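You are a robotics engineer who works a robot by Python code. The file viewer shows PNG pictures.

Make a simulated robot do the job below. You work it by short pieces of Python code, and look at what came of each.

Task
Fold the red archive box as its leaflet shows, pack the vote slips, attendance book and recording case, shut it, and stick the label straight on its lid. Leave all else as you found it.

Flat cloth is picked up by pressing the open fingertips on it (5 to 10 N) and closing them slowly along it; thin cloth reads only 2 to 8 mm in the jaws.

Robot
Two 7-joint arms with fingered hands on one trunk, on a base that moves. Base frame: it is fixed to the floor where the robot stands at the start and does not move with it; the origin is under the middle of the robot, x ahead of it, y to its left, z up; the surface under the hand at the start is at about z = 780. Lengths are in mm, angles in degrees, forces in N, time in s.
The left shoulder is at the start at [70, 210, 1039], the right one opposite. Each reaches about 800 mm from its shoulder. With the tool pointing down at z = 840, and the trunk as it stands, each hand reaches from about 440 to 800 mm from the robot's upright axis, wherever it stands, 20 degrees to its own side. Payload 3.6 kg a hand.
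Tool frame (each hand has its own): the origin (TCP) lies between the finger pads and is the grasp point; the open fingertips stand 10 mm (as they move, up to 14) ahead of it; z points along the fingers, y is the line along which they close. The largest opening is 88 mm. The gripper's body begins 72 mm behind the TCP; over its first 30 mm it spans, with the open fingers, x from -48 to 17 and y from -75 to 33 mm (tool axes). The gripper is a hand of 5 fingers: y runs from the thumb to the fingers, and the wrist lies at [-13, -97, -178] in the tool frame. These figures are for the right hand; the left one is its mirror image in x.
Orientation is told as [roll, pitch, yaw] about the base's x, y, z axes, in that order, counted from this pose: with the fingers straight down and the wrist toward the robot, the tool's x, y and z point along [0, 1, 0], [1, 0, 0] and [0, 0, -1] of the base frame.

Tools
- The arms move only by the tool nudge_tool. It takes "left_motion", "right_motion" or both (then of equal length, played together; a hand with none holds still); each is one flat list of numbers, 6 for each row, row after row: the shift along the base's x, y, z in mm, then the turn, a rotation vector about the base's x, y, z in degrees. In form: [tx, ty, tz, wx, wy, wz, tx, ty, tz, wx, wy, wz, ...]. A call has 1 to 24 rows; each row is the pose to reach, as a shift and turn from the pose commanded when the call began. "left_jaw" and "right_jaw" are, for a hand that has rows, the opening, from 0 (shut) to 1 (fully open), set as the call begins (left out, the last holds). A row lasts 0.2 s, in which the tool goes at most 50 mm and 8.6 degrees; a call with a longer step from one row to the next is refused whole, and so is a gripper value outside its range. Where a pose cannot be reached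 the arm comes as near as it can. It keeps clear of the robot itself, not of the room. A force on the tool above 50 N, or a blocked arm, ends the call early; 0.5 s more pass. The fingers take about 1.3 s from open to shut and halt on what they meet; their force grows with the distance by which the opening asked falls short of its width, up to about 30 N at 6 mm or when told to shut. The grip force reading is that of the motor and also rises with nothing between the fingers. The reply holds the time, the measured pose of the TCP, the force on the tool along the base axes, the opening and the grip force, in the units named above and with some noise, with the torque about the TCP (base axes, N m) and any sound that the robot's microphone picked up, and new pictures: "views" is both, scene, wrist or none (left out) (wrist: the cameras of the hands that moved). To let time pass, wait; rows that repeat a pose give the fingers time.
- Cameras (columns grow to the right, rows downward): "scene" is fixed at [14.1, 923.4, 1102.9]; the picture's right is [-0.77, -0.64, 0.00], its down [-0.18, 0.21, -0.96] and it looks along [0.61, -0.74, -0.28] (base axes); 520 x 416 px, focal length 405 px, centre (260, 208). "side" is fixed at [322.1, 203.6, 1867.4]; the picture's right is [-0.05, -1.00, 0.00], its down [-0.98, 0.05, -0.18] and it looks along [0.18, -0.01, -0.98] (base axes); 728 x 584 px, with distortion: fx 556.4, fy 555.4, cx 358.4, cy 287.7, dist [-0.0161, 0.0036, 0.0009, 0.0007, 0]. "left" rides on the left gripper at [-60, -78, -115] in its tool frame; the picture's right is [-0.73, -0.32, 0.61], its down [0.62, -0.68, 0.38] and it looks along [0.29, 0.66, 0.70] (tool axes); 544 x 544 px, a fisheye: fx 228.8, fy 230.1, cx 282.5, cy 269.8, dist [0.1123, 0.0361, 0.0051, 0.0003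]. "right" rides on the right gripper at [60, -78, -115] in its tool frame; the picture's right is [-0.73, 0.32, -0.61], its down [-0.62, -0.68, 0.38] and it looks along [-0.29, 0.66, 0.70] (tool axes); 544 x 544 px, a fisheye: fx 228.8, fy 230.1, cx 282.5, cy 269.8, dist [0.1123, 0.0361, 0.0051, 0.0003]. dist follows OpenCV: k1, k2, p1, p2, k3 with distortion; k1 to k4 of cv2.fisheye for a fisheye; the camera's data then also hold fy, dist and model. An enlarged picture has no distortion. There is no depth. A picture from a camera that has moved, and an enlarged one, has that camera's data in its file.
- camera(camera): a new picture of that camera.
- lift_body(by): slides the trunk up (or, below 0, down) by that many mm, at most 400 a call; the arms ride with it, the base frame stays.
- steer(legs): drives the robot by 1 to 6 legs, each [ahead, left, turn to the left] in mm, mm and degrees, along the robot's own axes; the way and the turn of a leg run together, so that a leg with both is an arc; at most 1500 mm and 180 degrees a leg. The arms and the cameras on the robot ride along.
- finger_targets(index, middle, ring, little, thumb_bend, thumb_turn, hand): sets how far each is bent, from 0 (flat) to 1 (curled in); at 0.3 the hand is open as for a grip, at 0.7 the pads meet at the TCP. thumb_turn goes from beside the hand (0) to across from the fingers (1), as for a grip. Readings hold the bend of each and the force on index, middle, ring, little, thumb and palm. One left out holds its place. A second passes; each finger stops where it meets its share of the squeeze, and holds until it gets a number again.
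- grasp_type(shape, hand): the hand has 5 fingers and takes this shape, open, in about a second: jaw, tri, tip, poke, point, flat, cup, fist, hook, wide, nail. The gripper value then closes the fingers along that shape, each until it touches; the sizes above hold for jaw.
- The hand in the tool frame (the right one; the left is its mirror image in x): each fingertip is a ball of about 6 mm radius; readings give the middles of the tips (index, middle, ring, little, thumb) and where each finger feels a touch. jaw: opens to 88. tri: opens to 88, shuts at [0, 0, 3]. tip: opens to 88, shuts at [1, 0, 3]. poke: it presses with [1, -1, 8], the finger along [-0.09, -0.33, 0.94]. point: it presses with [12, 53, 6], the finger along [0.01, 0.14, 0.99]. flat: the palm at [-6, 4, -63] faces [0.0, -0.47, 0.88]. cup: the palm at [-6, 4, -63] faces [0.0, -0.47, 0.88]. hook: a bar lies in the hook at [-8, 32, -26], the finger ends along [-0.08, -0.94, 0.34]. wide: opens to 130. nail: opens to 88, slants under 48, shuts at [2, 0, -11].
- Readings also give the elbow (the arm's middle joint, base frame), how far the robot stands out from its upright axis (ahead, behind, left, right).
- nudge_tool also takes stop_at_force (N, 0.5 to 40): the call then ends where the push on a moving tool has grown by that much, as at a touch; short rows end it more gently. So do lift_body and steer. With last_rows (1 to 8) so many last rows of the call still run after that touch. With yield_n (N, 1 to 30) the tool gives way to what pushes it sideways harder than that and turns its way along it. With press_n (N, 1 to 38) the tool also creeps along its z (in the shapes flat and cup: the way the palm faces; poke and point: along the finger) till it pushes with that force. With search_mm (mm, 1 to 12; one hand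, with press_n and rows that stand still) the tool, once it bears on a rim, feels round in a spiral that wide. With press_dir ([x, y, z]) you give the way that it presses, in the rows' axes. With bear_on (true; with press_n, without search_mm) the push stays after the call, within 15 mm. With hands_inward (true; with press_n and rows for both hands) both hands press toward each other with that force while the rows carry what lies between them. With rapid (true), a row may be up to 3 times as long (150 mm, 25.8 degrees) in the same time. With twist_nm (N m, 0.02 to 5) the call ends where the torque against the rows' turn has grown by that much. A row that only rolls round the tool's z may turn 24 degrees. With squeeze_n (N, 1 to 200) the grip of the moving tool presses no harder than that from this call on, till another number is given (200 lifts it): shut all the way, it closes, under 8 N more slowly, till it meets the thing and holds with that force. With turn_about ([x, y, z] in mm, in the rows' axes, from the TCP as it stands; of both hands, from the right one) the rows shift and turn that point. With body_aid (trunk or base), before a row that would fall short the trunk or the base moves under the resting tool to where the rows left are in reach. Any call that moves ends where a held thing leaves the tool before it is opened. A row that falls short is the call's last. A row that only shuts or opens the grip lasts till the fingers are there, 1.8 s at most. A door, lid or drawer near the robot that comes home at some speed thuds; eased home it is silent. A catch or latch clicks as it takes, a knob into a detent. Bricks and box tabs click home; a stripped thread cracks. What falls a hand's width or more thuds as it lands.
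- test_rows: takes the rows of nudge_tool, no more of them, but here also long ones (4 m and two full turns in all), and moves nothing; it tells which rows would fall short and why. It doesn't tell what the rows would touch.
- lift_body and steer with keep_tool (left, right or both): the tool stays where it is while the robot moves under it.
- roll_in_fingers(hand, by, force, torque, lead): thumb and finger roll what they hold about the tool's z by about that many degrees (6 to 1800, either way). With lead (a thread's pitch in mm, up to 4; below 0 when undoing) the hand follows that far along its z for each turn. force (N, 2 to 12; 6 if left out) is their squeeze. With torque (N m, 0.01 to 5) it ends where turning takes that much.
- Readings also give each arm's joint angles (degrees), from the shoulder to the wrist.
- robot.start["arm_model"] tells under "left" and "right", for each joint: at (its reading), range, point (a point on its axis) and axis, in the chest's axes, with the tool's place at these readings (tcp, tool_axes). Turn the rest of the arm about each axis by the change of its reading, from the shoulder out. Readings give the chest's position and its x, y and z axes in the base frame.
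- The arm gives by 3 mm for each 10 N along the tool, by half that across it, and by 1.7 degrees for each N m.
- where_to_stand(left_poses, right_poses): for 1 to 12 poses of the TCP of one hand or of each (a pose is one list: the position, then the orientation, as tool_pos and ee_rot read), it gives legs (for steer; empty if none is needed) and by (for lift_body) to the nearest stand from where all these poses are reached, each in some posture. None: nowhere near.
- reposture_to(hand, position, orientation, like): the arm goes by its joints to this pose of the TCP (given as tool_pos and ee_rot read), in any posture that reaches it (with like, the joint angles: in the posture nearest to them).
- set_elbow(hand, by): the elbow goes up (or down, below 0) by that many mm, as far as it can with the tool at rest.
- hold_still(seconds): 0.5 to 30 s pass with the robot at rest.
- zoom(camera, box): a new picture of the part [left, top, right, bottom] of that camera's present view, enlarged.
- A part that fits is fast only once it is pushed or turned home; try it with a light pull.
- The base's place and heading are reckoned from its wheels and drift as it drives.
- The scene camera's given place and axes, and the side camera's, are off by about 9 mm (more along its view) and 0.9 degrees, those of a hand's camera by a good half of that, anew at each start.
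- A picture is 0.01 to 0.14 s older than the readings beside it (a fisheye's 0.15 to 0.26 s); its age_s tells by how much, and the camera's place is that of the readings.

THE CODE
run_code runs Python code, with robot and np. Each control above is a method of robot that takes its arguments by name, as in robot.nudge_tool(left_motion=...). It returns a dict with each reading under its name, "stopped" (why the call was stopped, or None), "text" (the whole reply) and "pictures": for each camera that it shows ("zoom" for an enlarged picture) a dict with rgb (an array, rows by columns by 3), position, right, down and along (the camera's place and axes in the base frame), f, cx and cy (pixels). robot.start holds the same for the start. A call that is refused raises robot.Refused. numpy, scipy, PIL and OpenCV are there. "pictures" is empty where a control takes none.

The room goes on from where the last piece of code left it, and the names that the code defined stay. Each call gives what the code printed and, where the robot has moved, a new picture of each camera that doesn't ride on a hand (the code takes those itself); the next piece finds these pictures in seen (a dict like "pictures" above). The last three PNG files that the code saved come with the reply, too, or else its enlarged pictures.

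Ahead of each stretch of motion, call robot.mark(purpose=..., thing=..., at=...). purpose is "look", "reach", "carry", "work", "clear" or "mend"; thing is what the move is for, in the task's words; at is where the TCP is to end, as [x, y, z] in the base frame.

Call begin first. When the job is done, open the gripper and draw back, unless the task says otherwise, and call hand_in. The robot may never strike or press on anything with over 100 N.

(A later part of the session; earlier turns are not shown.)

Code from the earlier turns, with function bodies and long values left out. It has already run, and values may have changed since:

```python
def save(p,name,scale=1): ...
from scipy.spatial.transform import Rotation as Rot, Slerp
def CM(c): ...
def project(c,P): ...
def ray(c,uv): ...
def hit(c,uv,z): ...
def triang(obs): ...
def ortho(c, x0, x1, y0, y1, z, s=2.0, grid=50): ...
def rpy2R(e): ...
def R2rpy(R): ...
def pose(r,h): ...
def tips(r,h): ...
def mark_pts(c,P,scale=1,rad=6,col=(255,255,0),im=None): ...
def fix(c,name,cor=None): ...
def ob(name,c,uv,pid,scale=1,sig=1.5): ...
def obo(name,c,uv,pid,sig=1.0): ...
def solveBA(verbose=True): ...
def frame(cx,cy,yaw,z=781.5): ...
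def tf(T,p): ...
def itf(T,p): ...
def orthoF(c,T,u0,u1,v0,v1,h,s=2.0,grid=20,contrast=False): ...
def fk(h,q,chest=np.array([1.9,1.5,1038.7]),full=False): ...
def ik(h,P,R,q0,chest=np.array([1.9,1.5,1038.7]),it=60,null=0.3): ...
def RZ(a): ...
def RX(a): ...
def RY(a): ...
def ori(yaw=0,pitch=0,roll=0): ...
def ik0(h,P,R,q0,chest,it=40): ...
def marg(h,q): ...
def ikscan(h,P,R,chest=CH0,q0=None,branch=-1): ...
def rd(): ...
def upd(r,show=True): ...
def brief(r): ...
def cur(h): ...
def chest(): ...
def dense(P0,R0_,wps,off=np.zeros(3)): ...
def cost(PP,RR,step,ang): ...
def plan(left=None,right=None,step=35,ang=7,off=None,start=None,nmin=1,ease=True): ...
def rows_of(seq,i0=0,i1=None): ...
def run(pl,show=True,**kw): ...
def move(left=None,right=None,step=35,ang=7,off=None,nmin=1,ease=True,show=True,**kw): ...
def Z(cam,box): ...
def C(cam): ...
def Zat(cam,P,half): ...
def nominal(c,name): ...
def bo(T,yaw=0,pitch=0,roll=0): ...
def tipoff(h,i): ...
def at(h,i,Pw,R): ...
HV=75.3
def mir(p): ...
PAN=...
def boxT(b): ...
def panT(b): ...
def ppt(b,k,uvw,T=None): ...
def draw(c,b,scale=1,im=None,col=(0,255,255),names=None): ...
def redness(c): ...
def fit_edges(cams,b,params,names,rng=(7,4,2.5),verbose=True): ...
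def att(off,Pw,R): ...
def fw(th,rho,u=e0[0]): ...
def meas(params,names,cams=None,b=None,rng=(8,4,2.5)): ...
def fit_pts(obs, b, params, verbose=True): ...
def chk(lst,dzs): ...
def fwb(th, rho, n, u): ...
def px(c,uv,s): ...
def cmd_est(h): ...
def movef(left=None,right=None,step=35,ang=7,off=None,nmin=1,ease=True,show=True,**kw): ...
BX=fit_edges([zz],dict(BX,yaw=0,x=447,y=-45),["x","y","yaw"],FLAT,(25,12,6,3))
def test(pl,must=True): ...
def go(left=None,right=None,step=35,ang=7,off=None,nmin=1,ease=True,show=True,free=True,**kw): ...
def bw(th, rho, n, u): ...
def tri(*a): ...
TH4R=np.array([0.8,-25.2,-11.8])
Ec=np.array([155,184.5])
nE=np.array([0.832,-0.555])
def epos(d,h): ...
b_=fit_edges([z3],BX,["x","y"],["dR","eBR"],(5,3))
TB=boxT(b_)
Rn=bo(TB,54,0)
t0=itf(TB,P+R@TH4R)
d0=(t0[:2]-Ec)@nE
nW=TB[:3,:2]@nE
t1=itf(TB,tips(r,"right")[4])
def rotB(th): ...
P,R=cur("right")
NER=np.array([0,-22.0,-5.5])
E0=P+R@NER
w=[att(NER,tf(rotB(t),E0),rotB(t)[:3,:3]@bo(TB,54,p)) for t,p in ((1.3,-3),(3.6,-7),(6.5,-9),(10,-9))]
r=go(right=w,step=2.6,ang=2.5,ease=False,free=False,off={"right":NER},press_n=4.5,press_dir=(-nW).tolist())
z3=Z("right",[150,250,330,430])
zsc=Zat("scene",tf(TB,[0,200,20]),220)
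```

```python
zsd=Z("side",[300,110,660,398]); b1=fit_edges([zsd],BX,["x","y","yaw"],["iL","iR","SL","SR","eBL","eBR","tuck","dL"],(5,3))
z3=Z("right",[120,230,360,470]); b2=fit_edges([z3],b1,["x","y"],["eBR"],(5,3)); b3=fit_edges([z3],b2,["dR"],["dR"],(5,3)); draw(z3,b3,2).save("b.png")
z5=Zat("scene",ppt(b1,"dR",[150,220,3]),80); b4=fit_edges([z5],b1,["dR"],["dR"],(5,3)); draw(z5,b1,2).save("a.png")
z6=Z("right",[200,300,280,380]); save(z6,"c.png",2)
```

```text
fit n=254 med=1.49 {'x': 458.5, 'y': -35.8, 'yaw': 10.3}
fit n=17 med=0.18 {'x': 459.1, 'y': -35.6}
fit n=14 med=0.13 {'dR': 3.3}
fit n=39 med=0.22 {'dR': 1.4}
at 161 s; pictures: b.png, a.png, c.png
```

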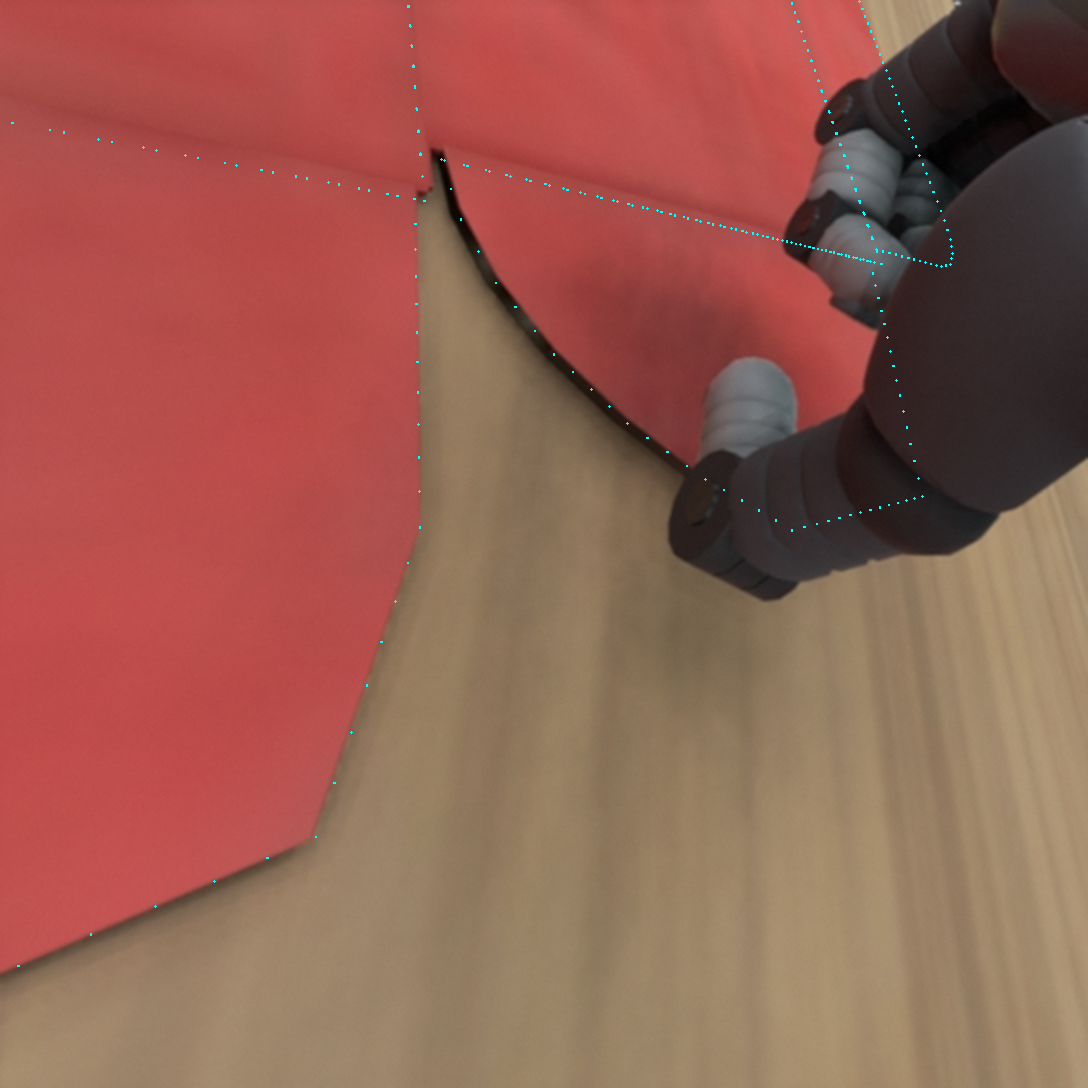

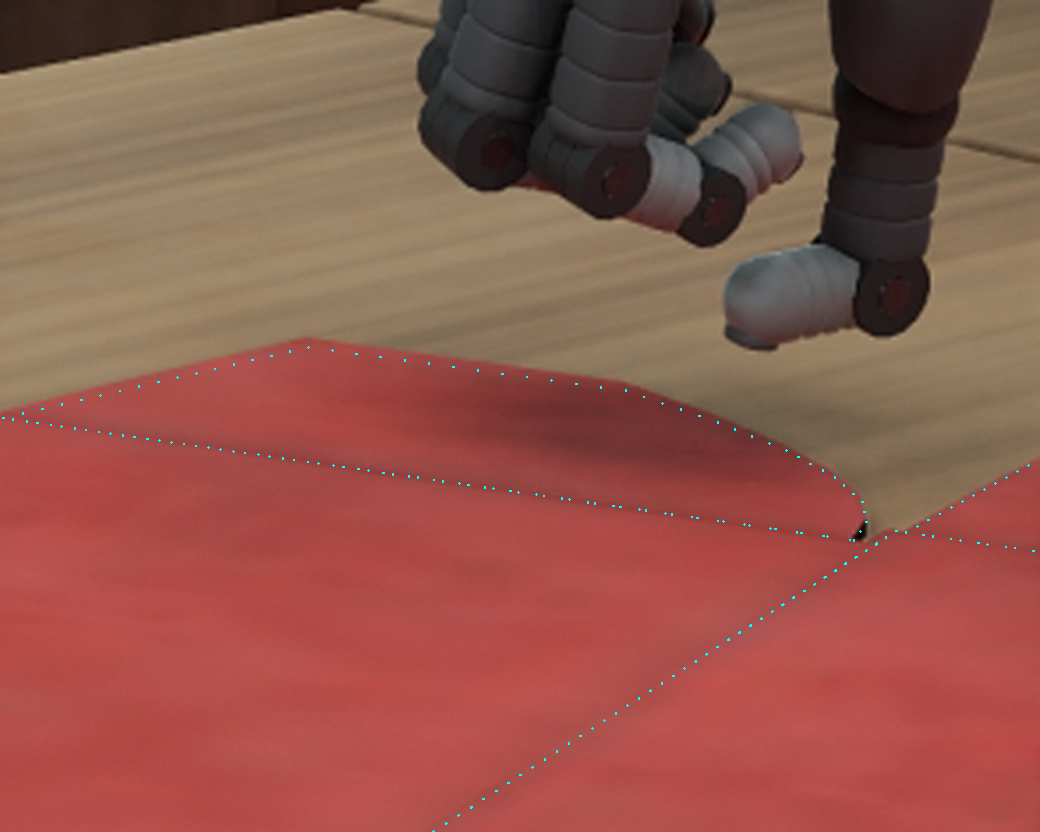

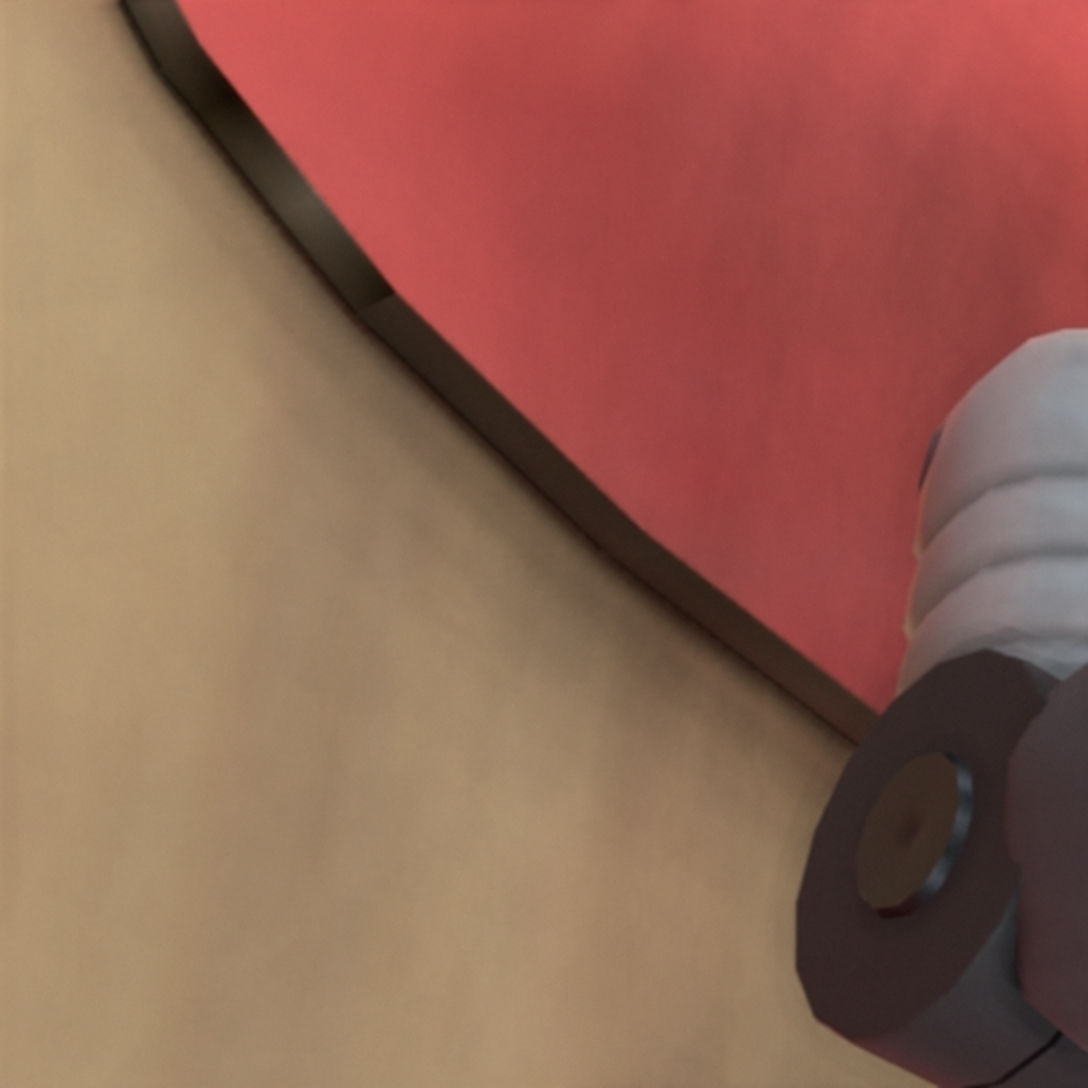

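```python
upd(robot.nudge_tool(left_motion=[0]*12,press_n=22,bear_on=True),False)
BX.update(x=b1["x"],y=b1["y"],yaw=b1["yaw"]); TB=boxT(b2)
Ec=np.array([156.5,187.0]); Rn=bo(TB,54,0); nW=TB[:3,:2]@nE
robot.mark(purpose="mend",thing="red archive box: lid's right flap",at=att(TH4R,epos(4,7),Rn)[0].round().tolist())
r=go(right=[att(TH4R,epos(11,15),bo(TB,54,-4)),att(TH4R,epos(13,8),Rn),att(TH4R,epos(9,6.2),Rn),att(TH4R,epos(2.2,6.2),Rn)],step=4,ang=4,off={"right":TH4R},free=False)
t1=itf(TB,tips(r,"right")[4]); print(t1,(t1[:2]-Ec)@nE,r.get("right_touch"),r["right_fingertips"][4])
z3=Z("right",[200,300,280,380]); save(z3,"b.png",2)
```

```text
t 166.9 stopped: None
  L [453.6, -14.4, 790.2] [0.3, -1.7, -36.1] F [0.8, 3.8, 23.0] w 77.3 ff [0.0, 12.9, 0.0, 0.0, 9.9, 0.1] q [101, 21, -126, 116, 36, -45, 89]
  R [681.5, -135.8, 775.5] [-0.2, 0.3, 64.2] F [-1.8, -3.2, 2.1] w 13.3 ff [0.1, 0.1, 0.0, 0.0, 3.7, 0.0] q [76, 14, -84, 26, 116, -59, -65]
  > right joints allow a turn about the tool's z of: [30.0, 0.0]
[158.8 184.5   6.7] 3.329013772247842 [None, None, None, None, [-0.8, -21.7, -7.2]] [1.1, -26.2, -11.1]
at 167 s; pictures: scene, side, b.png
```

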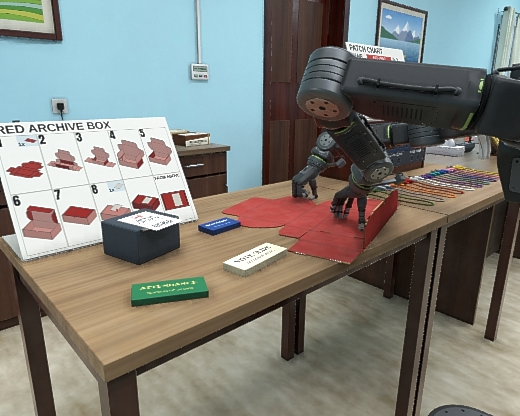

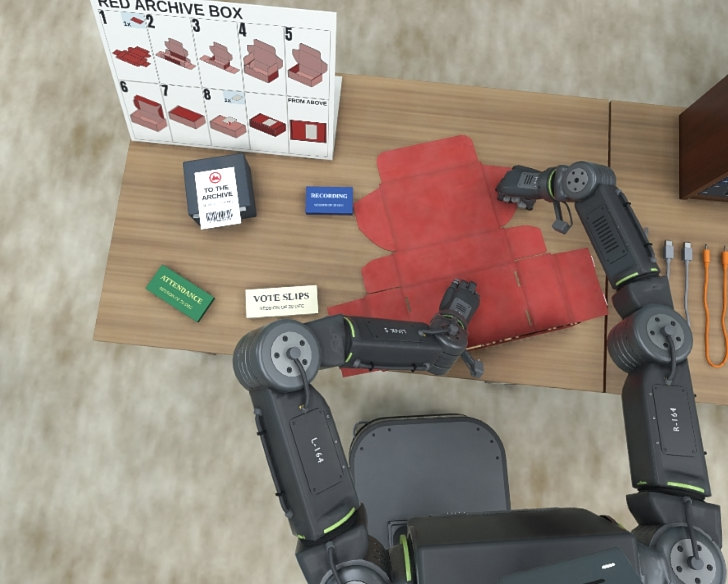

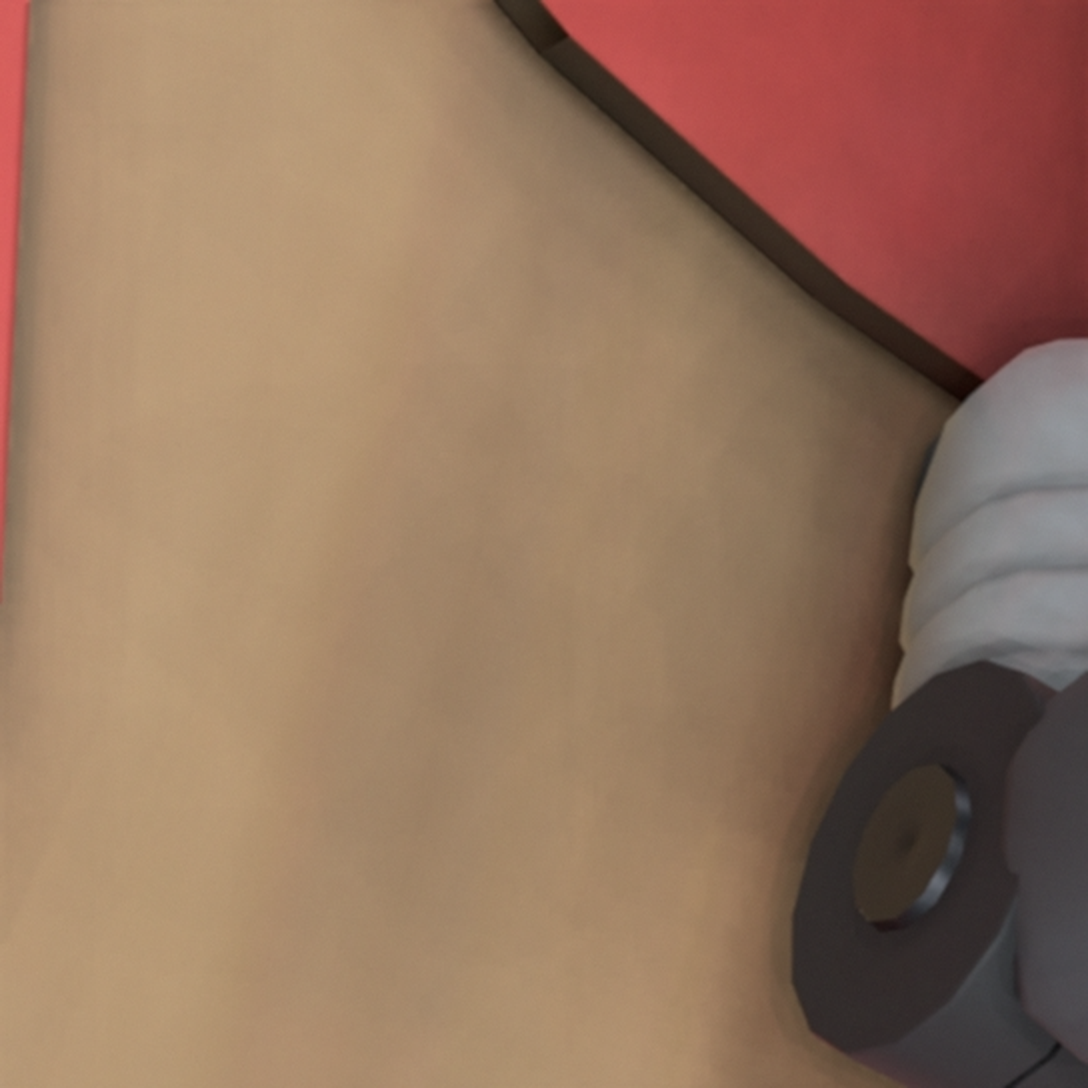

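```python
P,R=cur("right")
robot.mark(purpose="mend",thing="red archive box: lid's right flap",at=(P+[0,0,20]).round().tolist())
go(right=[(P+nW*4+[0,0,6],R),(P-nW*4+[0,0,30],bo(TB,54,-7))],step=10,ang=4,show=False)
upd(robot.finger_targets(hand="right",thumb_bend=0.3),False)
r=upd(robot.hold_still(seconds=0.8),False); print(r["right_fingertips"],r["right_bend"])
TS=tipoff("right",4); Rn=bo(TB,54,-7)
go(right=[att(TS,epos(11,14),Rn),att(TS,epos(11,6.6),Rn)],step=10,show=False)
r=rd(); print(itf(TB,tips(r,"right")[4]),r.get("right_touch"),r["right_ft_force"])
t0=itf(TB,tips(r,"right")[4]); P,R=cur("right")
r=go(right=[(P-nW*((t0[:2]-Ec)@nE-1.0)+[0,0,6.3-t0[2]],R)],step=3,free=False,ease=False)
t1=itf(TB,tips(r,"right")[4]); print(t1,(t1[:2]-Ec)@nE,r.get("right_touch"),r["right_fingertips"][4])
z3=Z("right",[190,330,300,440]); save(z3,"b.png",2)
z5=Zat("scene",tips(r,"right")[4]+[0,0,15],60); save(z5,"a.png",2)
```

```text
[[4.3, -11.8, -35.5], [-6.5, -3.0, -39.7], [-21.1, -5.9, -45.7], [-31.1, -6.4, -51.6], [-10.7, -48.4, 0.1]] [0.92, 0.93, 0.95, 0.96, 0.34, 1.0]
[165.5 179.9   8.7] None [0.0, 0.8, 0.3]
t 174.2 stopped: None
  L [452.0, -13.2, 791.1] [0.2, -1.6, -36.2] F [0.3, 4.0, 22.2] w 76.5 ff [0.0, 12.5, 0.0, 0.1, 9.0, 0.0] q [101, 21, -126, 116, 37, -45, 89]
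  R [680.3, -109.1, 792.5] [0.1, -7.0, 64.2] F [-2.5, -1.5, 1.4] w 39.2 ff [0.0, 0.0, 0.0, 0.1, 3.5, 0.1] q [74, 19, -80, 37, 116, -54, -62]
  > right joints allow a turn about the tool's z of: [20.0, 0.0]
[159.6 186.2   8. ] 3.072238389388525 [None, None, None, None, [-13.1, -46.7, 3.2]] [-13.4, -49.5, -1.6]
at 175 s; pictures: scene, side, b.png, a.png
```

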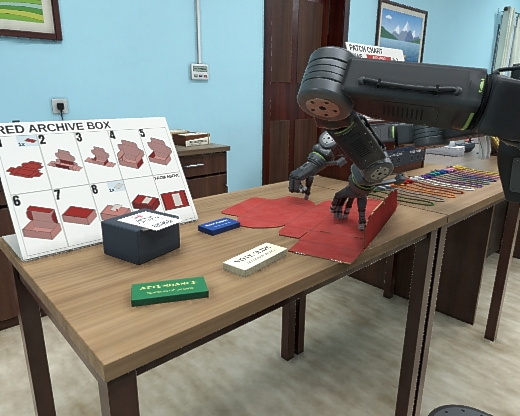

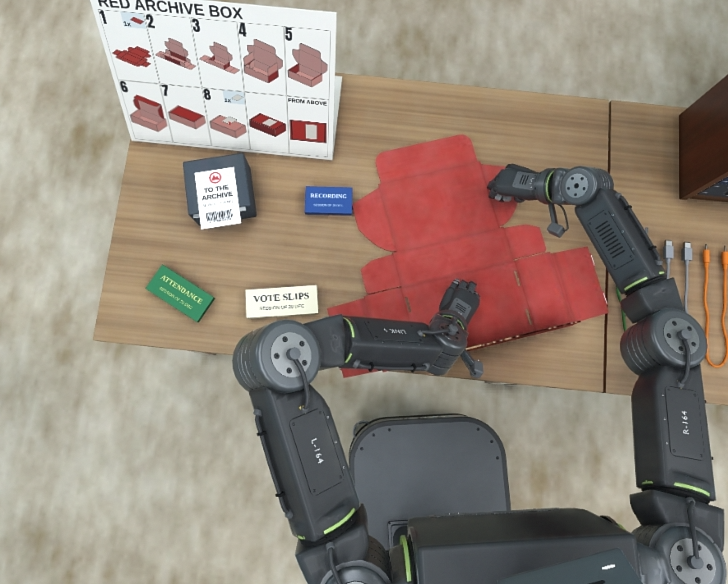

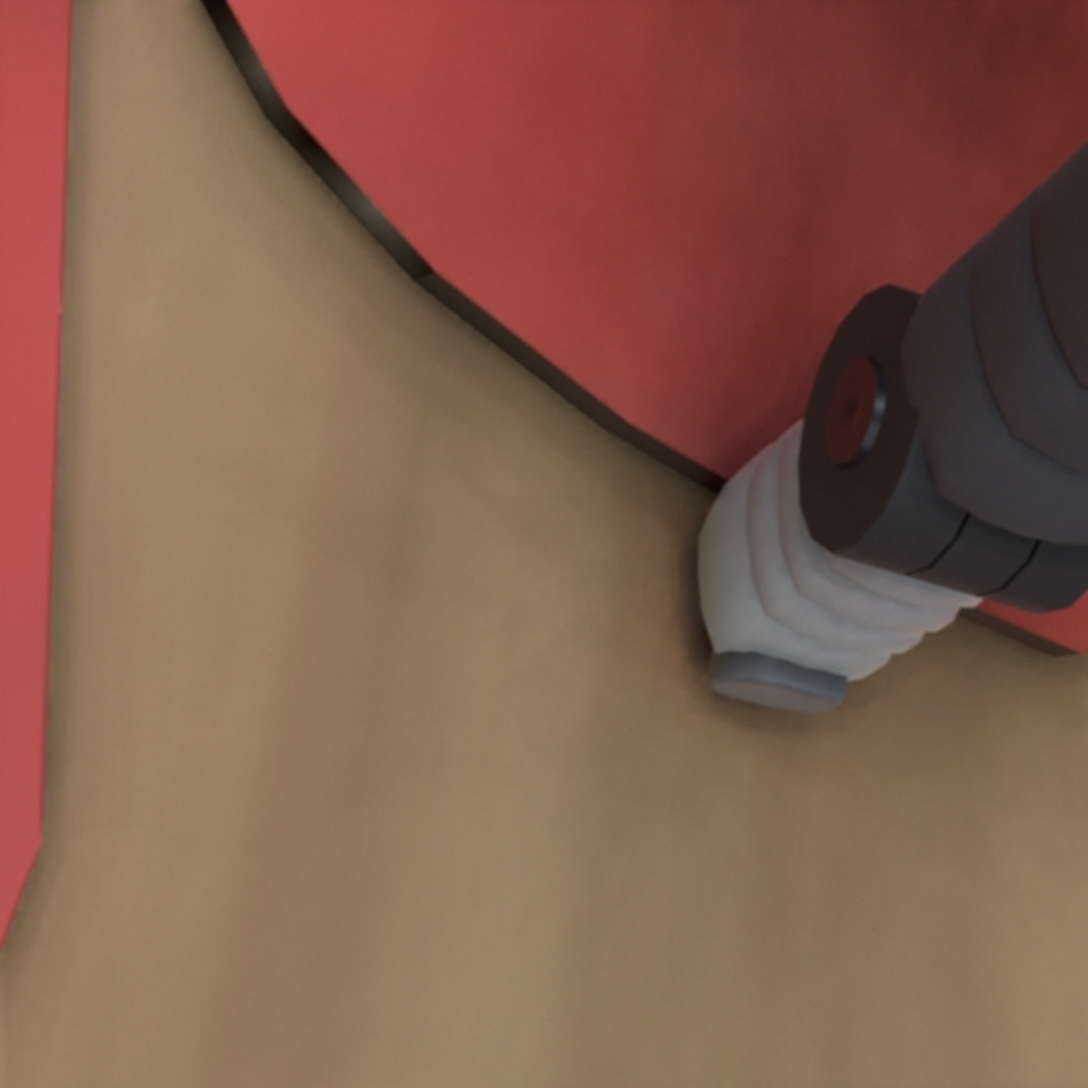

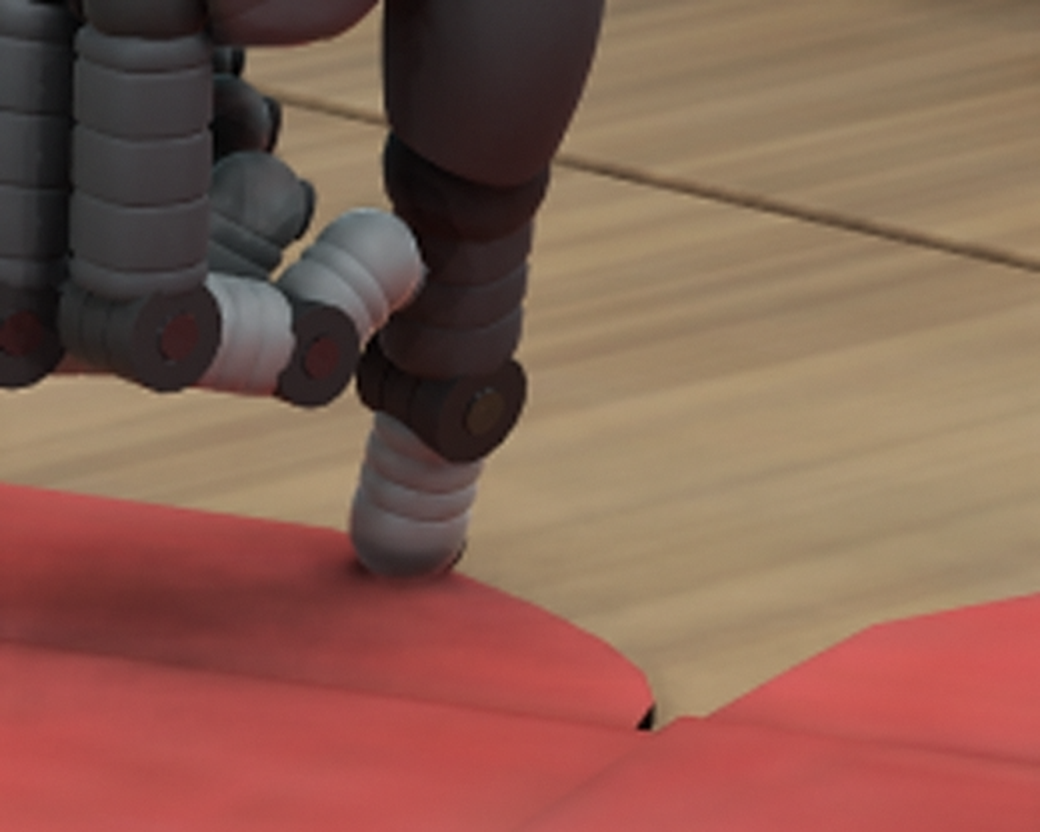

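```python
P,R=cur("right")
upd(robot.nudge_tool(right_motion=list(nW*4.5)+[0,0,0]+list(nW*6+[0,0,-1.5])+[0,0,0]),False)
r=upd(robot.nudge_tool(right_motion=[0]*18,press_n=2.5,press_dir=[0,0,-1]),False)
t1=itf(TB,tips(r,"right")[4]); print(t1,(t1[:2]-Ec)@nE,r.get("right_touch"),r["right_fingertips"][4],r["right_ft_force"])
P,R=cur("right"); d=(t1[:2]-Ec)@nE
r=go(right=[(P-nW*(d-2.0),R)],step=2.5,free=False,ease=False)
t1=itf(TB,tips(r,"right")[4]); print(t1,(t1[:2]-Ec)@nE,r.get("right_touch"),r["right_fingertips"][4])
z5=Zat("scene",tips(r,"right")[4]+[0,0,15],60); save(z5,"a.png",2)
```

```text
[158.4 197.6   7.7] -4.318197420388924 [None, None, None, None, [-23.5, -37.7, 4.7]] [-21.5, -36.3, 0.3] [-1.4, -1.5, 2.3]
t 181.0 stopped: None
  L [453.3, -13.4, 790.8] [0.3, -1.9, -36.0] F [1.4, 2.7, 22.4] w 77.0 ff [0.1, 14.3, 0.0, 0.0, 8.4, 0.1] q [101, 21, -126, 117, 36, -45, 89]
  R [676.5, -118.6, 791.2] [0.1, -6.9, 64.3] F [0.4, 0.8, 1.8] w 33.5 ff [0.1, 0.0, 0.0, 0.0, 1.4, 0.0] q [74, 22, -80, 41, 115, -54, -61]
  > right joints allow a turn about the tool's z of: [30.0, -10.0]
[160.1 196.8   7.7] -2.4775772598491486 [None, None, None, None, [-22.0, -33.5, 4.8]] [-21.5, -33.4, -0.6]
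at 181 s; pictures: scene, side, a.png
```

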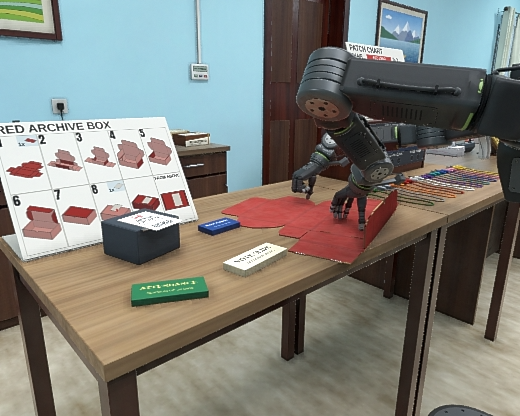

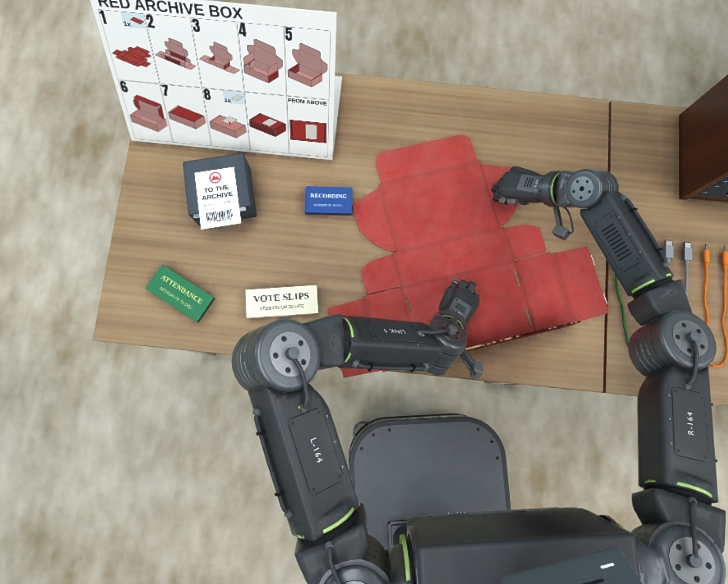

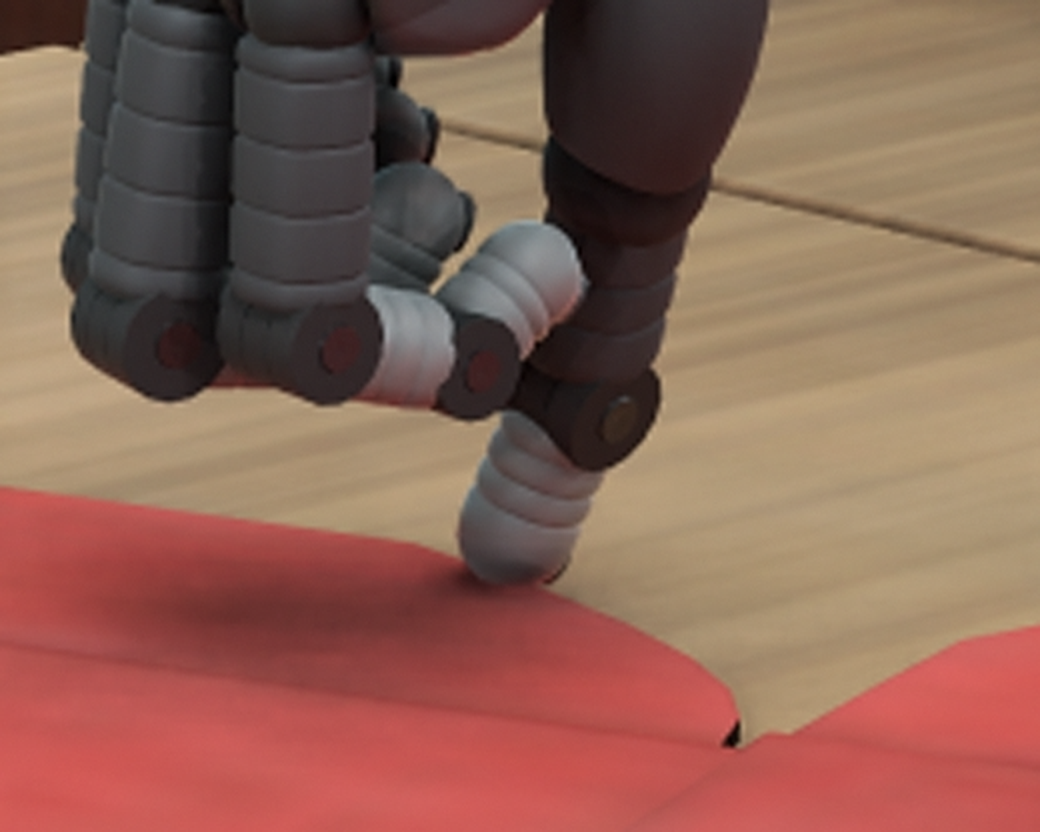

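```python
P,R=cur("right"); Rn=bo(TB,54,-15)
robot.mark(purpose="mend",thing="red archive box: lid's right flap",at=att(TH4R,epos(25,75),Rn)[0].round().tolist())
go(right=[(P+[0,0,20],R),att(TH4R,epos(25,75),Rn)],step=20,ang=4,show=False)
r=upd(robot.nudge_tool(right_motion=[0]*6,right_jaw=0.42),False)
r=upd(robot.hold_still(seconds=1.0),False); print(r["right_fingertips"],r["right_bend"])
r=upd(robot.finger_targets(hand="right",index=0,middle=0,ring=0,little=0),False); print(r["right_fingertips"],r["right_bend"])
zsd=Z("side",[300,110,660,398]); BX=fit_edges([zsd],BX,["x","y","yaw"],["iL","iR","SL","SR","eBL","eBR","tuck","dL"],(5,3)); TB=boxT(BX)
P,R=cur("left")
for u,yw,pt in ((-32,-8,8),(-45,-10,8),(-55,-12,8)):
    G=(tf(TB,[u,-75,56]),bo(TB,yw,pt))
    w=[(P+[0,0,35],R),(tf(TB,[u+3,-30,95]),bo(TB,-28,4)),(tf(TB,[u,-72,88]),G[1]),G]
    pl=plan(left=w,step=25,start={"left":cmd_est("left")}); print(u,test(pl,False),ikscan("left",G[0],G[1],chest(),q0=[60,40,-90,100,60,-50,20]))
```

```text
[[1.3, 23.1, -10.8], [-6.5, -3.0, -39.7], [-21.1, -5.9, -45.7], [-31.1, -6.4, -51.6], [0.1, -25.3, -12.9]] [0.62, 0.93, 0.95, 0.96, 0.41, 1.0]
[[7.9, 61.8, -11.1], [-8.6, 22.9, -8.5], [-23.2, 16.2, -14.0], [-32.7, 11.7, -23.9], [0.1, -25.3, -12.9]] [0.22, 0.61, 0.71, 0.72, 0.39, 1.0]
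fit n=255 med=1.45 {'x': 459.0, 'y': -36.0, 'yaw': 10.7}
-32 True (np.float64(18.027129678484812), array([ 122. ,    0.9, -129. ,  124.9,   68.9,  -57.9,  131.3]), array([ 340.4,  191.6, 1236.1]))
-45 True (np.float64(16.519000734609676), array([ 118.1,    6.7, -126.8,  127.5,   65.1,  -62.3,  127.9]), array([ 349.5,  221.7, 1218.6]))
-55 True (np.float64(14.548699610456708), array([ 114.1,   11.8, -124.2,  129.5,   61.9,  -66.3,  123.9]), array([ 355.5,  248.6, 1198.9]))
at 189 s; pictures: scene, side, 242_zoom.png
```

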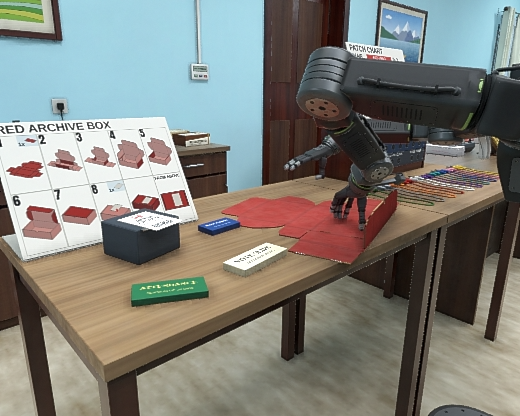

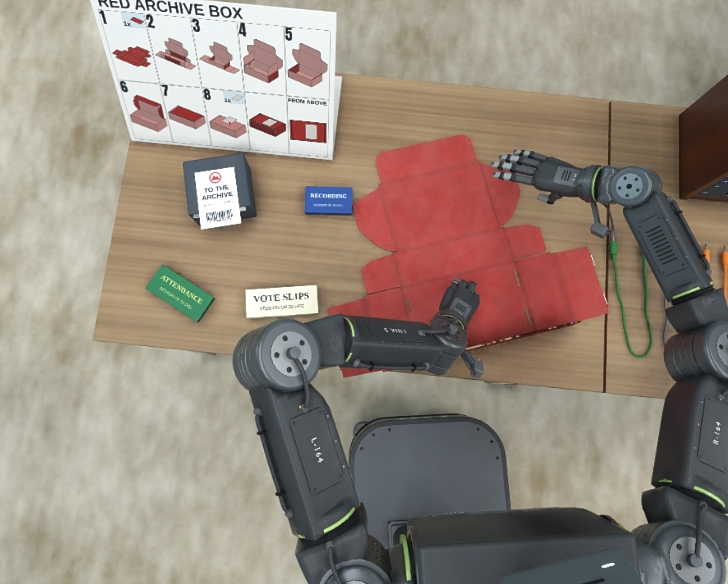

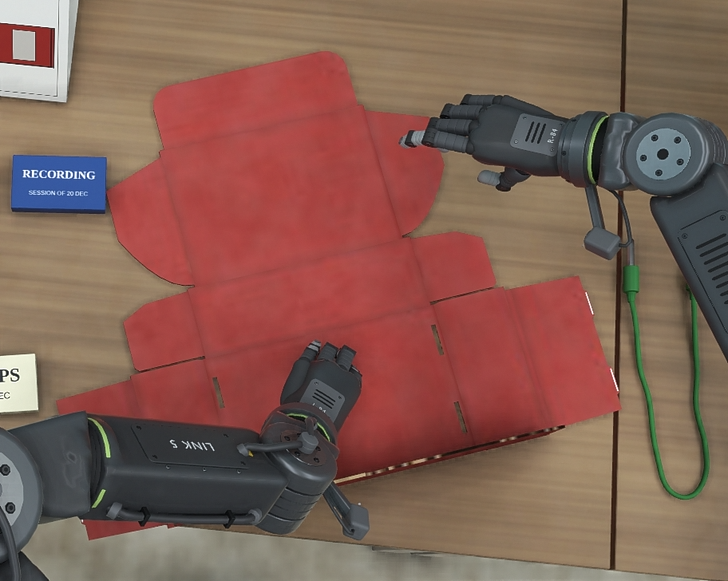

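```python
print(PAN)
r=rd(); print({k:v for k,v in r.items() if k not in('pictures','text')})
save(C("side"),"a.png",1.5); save(C("scene"),"b.png",2); save(C("right"),"c.png",1.5)
```

```text
{'base': (None, None, None, [(-117.5, -75.3), (117.5, -75.3), (117.5, 75.3), (-117.5, 75.3)]), 'F': ('base', (0, -75.3), (0, -1), [(-115.5, -75.3), (-115.5, -148), (np.float64(-11.0), np.float64(-148.0)), (np.float64(-9.526279441628827), np.float64(-142.5)), (np.float64(-5.500000000000003), np.float64(-138.47372055837118)), (np.float64(6.735557395310443e-16), np.float64(-137.0)), (np.float64(5.499999999999999), np.float64(-138.47372055837118)), (np.float64(9.526279441628823), np.float64(-142.5)), (np.float64(11.0), np.float64(-148.0)), (115.5, -148), (115.5, -75.3)]), 'B': ('base', (0, 75.3), (0, 1), [(-115.5, 75.3), (115.5, 75.3), (115.5, 146.5), (-115.5, 146.5)]), 'lid': ('B', (0, 146.5), (0, 1), [(-107.7, 146.5), (107.7, 146.5), (107.7, 293.5), (-107.7, 293.5)]), 'tuck': ('lid', (0, 293.5), (0, 1), [(-103, 293.5), (103, 293.5), (103, 340), (101, 349), (96, 355.5), (90, 359), (82, 360.5), (-82, 360.5), (-90, 359), (-96, 355.5), (-101, 349), (-103, 340)]), 'eFR': ('F', (115.5, 0), (1, 0), [(115.5, -78.5), (115.5, -146.5), (160, -143.5), (185.5, -131), (185.5, -79)]), 'eBR': ('B', (115.5, 0), (1, 0), [(115.5, 78.5), (185.5, 79), (185.5, 130), (160, 142.5), (115.5, 145)]), 'dR': ('lid', (107.7, 0), (1, 0), [(107.7, 150), (118, 152), (128, 156.5), (139, 165), (150, 177), (160, 192), (170.7, 211.5), (170.7, 265), (107.7, 287)]), 'SR': ('base', (117.5, 0), (1, 0), [(117.5, -76.5), (192, -76.5), (192, 76.5), (117.5, 76.5)]), 'pR': ('SR', (192, 0), (1, 0), [(192, -72.3), (197.5, -72.3), (197.5, 72.3), (192, 72.3)]), 'iR': ('pR', (197.5, 0), (1, 0), [(197.5, -72), (268, -69), (268, 69), (197.5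, 72)]), 'eFL': ('F', (-115.5, 0), (-1, 0), [(-185.5, -79), (-185.5, -131), (-160, -143.5), (-115.5, -146.5), (-115.5, -78.5)]), 'eBL': ('B', (-115.5, 0), (-1, 0), [(-115.5, 145), (-160, 142.5), (-185.5, 130), (-185.5, 79), (-115.5, 78.5)]), 'dL': ('lid', (-107.7, 0), (-1, 0), [(-107.7, 287), (-170.7, 265), (-170.7, 211.5), (-160, 192), (-150, 177), (-139, 165), (-128, 156.5), (-118, 152), (-107.7, 150)]), 'SL': ('base', (-117.5, 0), (-1, 0), [(-117.5, 76.5), (-192, 76.5), (-192, -76.5), (-117.5, -76.5)]), 'pL': ('SL', (-192, 0), (-1, 0), [(-192, 72.3), (-197.5, 72.3), (-197.5, -72.3), (-192, -72.3)]), 'iL': ('pL', (-197.5, 0), (-1, 0), [(-197.5, 72), (-268, 69), (-268, -69), (-197.5, -72)])}
{'stopped': None, 'clock': 186.5, 'left_tool_pos': [452.7, -14.0, 791.7], 'left_ee_rot': [0.3, -1.7, -36.0], 'left_ft_force': [1.1, 3.7, 22.7], 'left_mean force': [1.2, 3.3, 22.57], 'left_still pressing with': 22, 'left_torque': [0.0, -0.17, 0.13], 'left_gripper_width': 76.7, 'left_finger_force': 0.1, 'left_shape': 'jaw', 'left_bend': [0.31, 0.3, 0.3, 0.3, 0.38, 0.97], 'left_finger forces': [0.0, 13.1, 0.1, 0.1, 9.7, 0.1], 'left_fingertips': [[-5.9, 48.8, 2.9], [8.9, 50.7, 2.7], [23.4, 50.7, 0.5], [37.2, 48.3, -16.1], [-0.5, -49.3, -0.7]], 'left_touch': [None, [6.5, 52.8, 11.1], None, None, [-4.4, -53.6, 5.7]], 'left_joint angles': [100.9, 21.3, -126.0, 116.6, 36.4, -45.4, 89.2], 'left_elbow': [364.0, 298.7, 1129.2], 'right_tool_pos': [673.4, -152.8, 850.1], 'right_ee_rot': [-0.2, -15.2, 64.4], 'right_ft_force': [-0.1, -0.2, 0.7], 'right_mean force': [0.13, 0.13, 0.25], 'right_torque': [0.03, 0.02, -0.02], 'right_gripper_width': 73.1, 'right_finger_force': 0.1, 'right_shape': 'fingers', 'right_bend': [0.22, 0.61, 0.71, 0.72, 0.39, 1.0], 'right_finger forces': [0.0, 0.0, 0.0, 0.0, 0.0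, 0.1], 'right_fingertips': [[7.9, 61.8, -11.1], [-8.6, 22.9, -8.5], [-23.2, 16.2, -14.0], [-32.7, 11.7, -23.9], [0.1, -25.3, -12.9]], 'right_joint angles': [73.5, 31.6, -73.0, 50.9, 118.4, -55.1, -62.3], 'right_elbow': [338.4, -346.5, 1016.9], 'trunk travel left (down, up)': [-623.0, 317.0], 'robot x, y, heading': [-1.7, -1.9, 0.1], 'stands out': [729.0, 267.0, 370.0, 415.0], 'chest position': [3.2, 0.4, 1087.8], 'chest axes': [[1.0, 0.0, -0.0012], [0.0, 1.0, -0.0001], [0.0012, 0.0001, 1.0]]}
at 193 s; pictures: a.png, b.png, c.png
```

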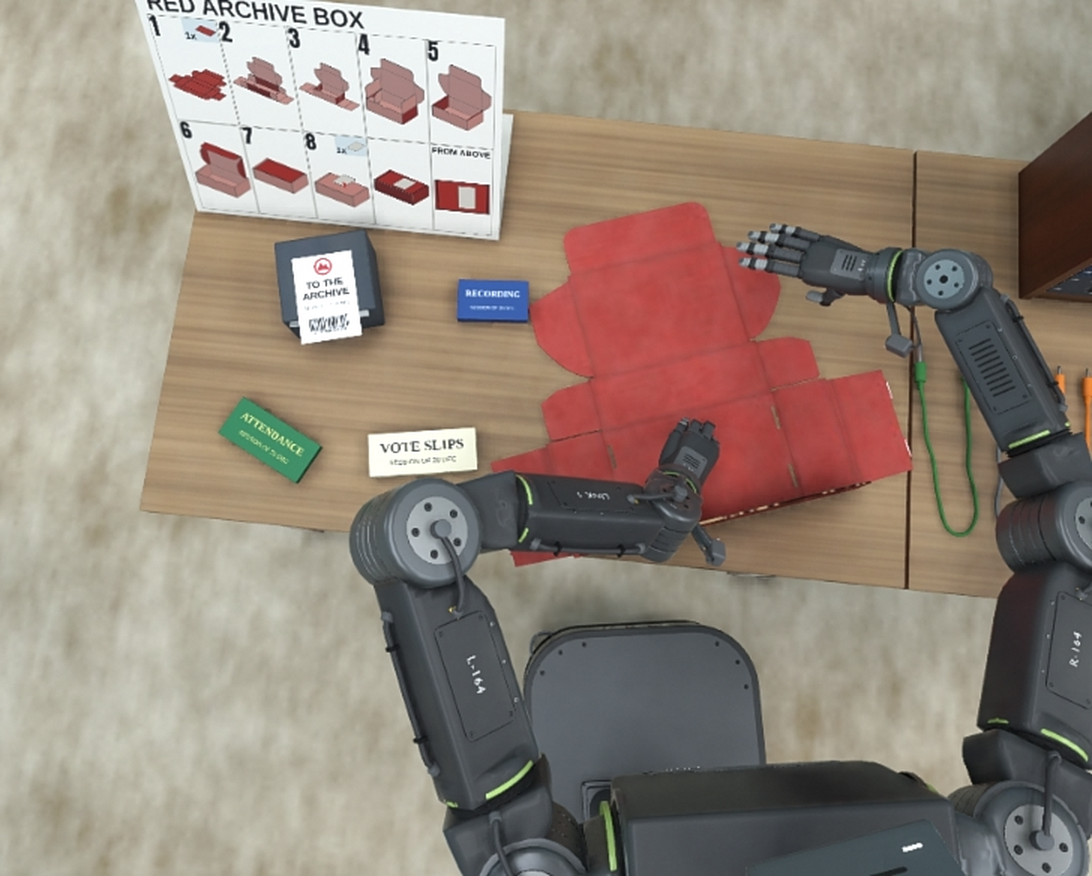

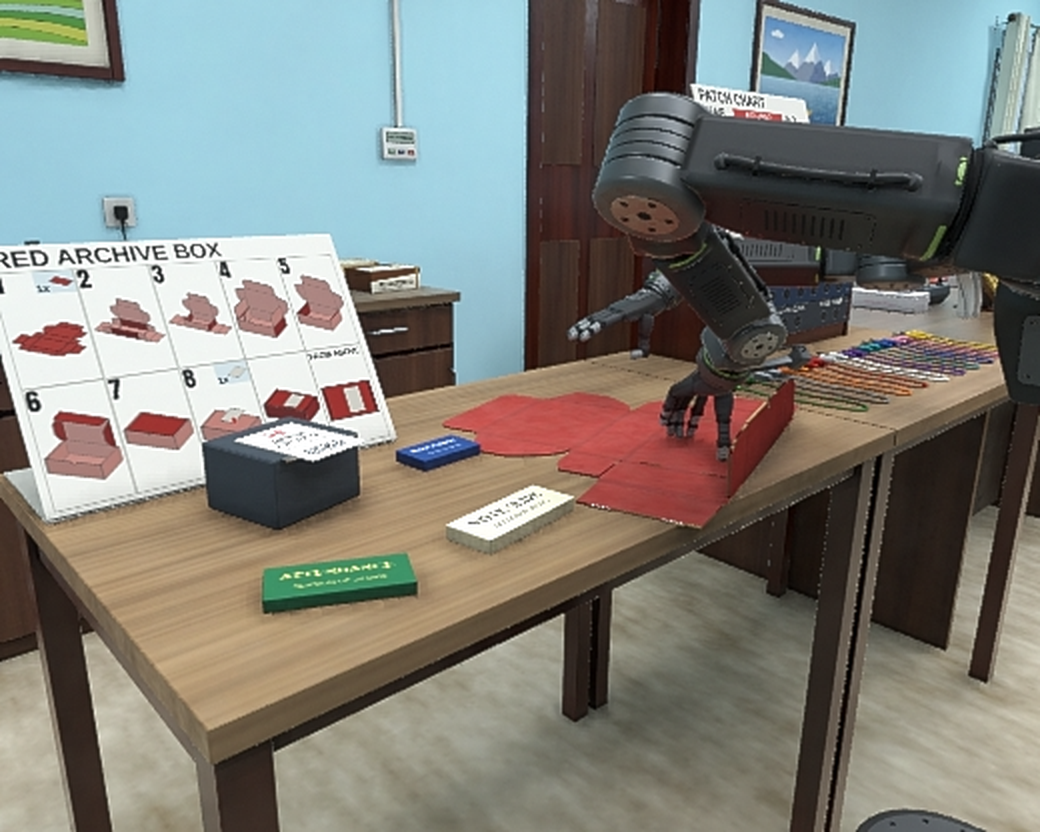

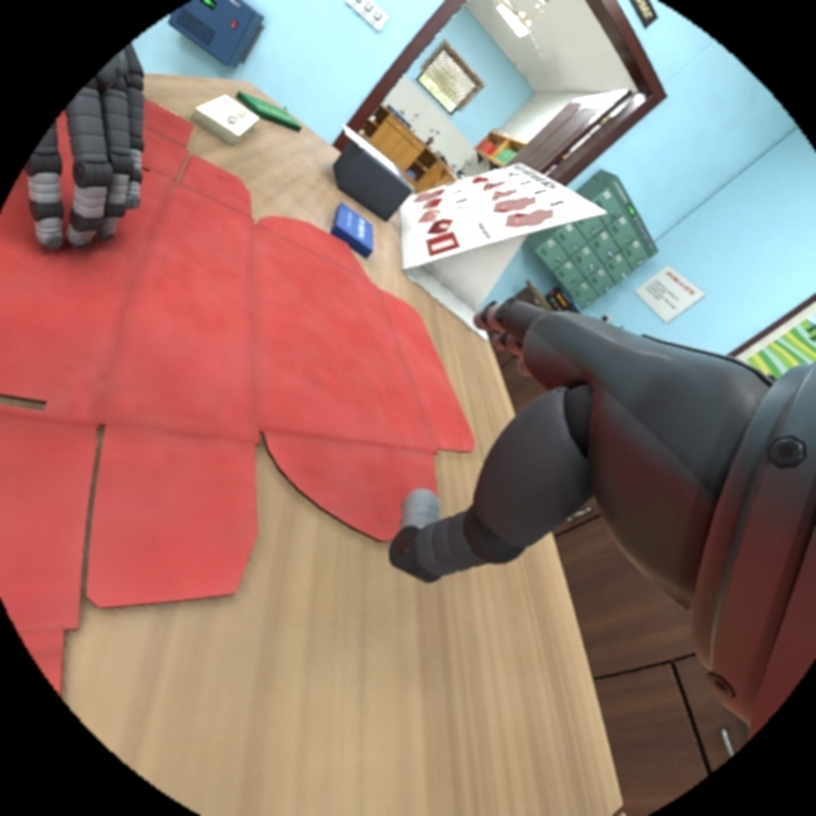

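```python
am=robot.start["arm_model"]
for h in ("left","right"):
    print(h,[ (j["range"]) for j in am[h]["joints"]] if "joints" in am[h] else am[h].keys())
TB=boxT(BX)
def arcL(G,th,frac):
    M=rotB(-th); return (tf(M,G[0]), rotB(-th*frac)[:3,:3]@G[1])
def tst(**kw):
    st={h:cmd_est(h) for h in ("left","right")}
    pl=plan(kw.get("left"),kw.get("right"),35,7,None,st,1,True)
    a={}
    for h,seq in pl.items():
        n=len(seq)-1; idx=[0]+sorted(set(np.round(np.linspace(1,n,min(n,24))).astype(int)))
        a[h+"_motion"]=rows_of([seq[i] for i in idx])
    try: return robot.test_rows(**a)["text"].split("\n")[0][:400]
    except robot.Refused as e: return "REF "+str(e)
P,R=cur("left")
for u,roll in ((-32,0),(-32,-20),(-45,-35)):
    G=(tf(TB,[u,-75,56]),bo(TB,-5,0,roll))
    for top,frac in ((60,0.75),(80,0.75)):
        w=[(P+[0,0,35],R),(tf(TB,[u+3,-30,95]),bo(TB,-25,0,roll/2)),(tf(TB,[u,-72,88]),G[1]),G]+[arcL(G,t,frac) for t in np.arange(10,top+1,10)]
        print(u,roll,top,frac,tst(left=w))
```

```text
left dict_keys(['at', 'range', 'point', 'axis', 'slides', 'tcp', 'tool_axes'])
right dict_keys(['at', 'range', 'point', 'axis', 'slides', 'tcp', 'tool_axes'])
-32 0 60 0.75 every row is in reach
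-32 0 80 0.75 left hand would fall short: row 17, 18 (row 17: joint 3, 5, 6 at its end (1 is at the shoulder); short by 12.0 mm and 3.0 degrees; no clear posture reaches the last pose from here; it does with the base 100.0 mm ahead and 0.0 to the left; it does with the tool turned by [-4.0, -10.0, 10.0] degrees about the base axes; with body_aid the robot looks for a place from which the rows are in reach)
-32 -20 60 0.75 every row is in reach
-32 -20 80 0.75 every row is in reach
-45 -35 60 0.75 every row is in reach
-45 -35 80 0.75 every row is in reach
at 196 s; pictures: scene, side
```

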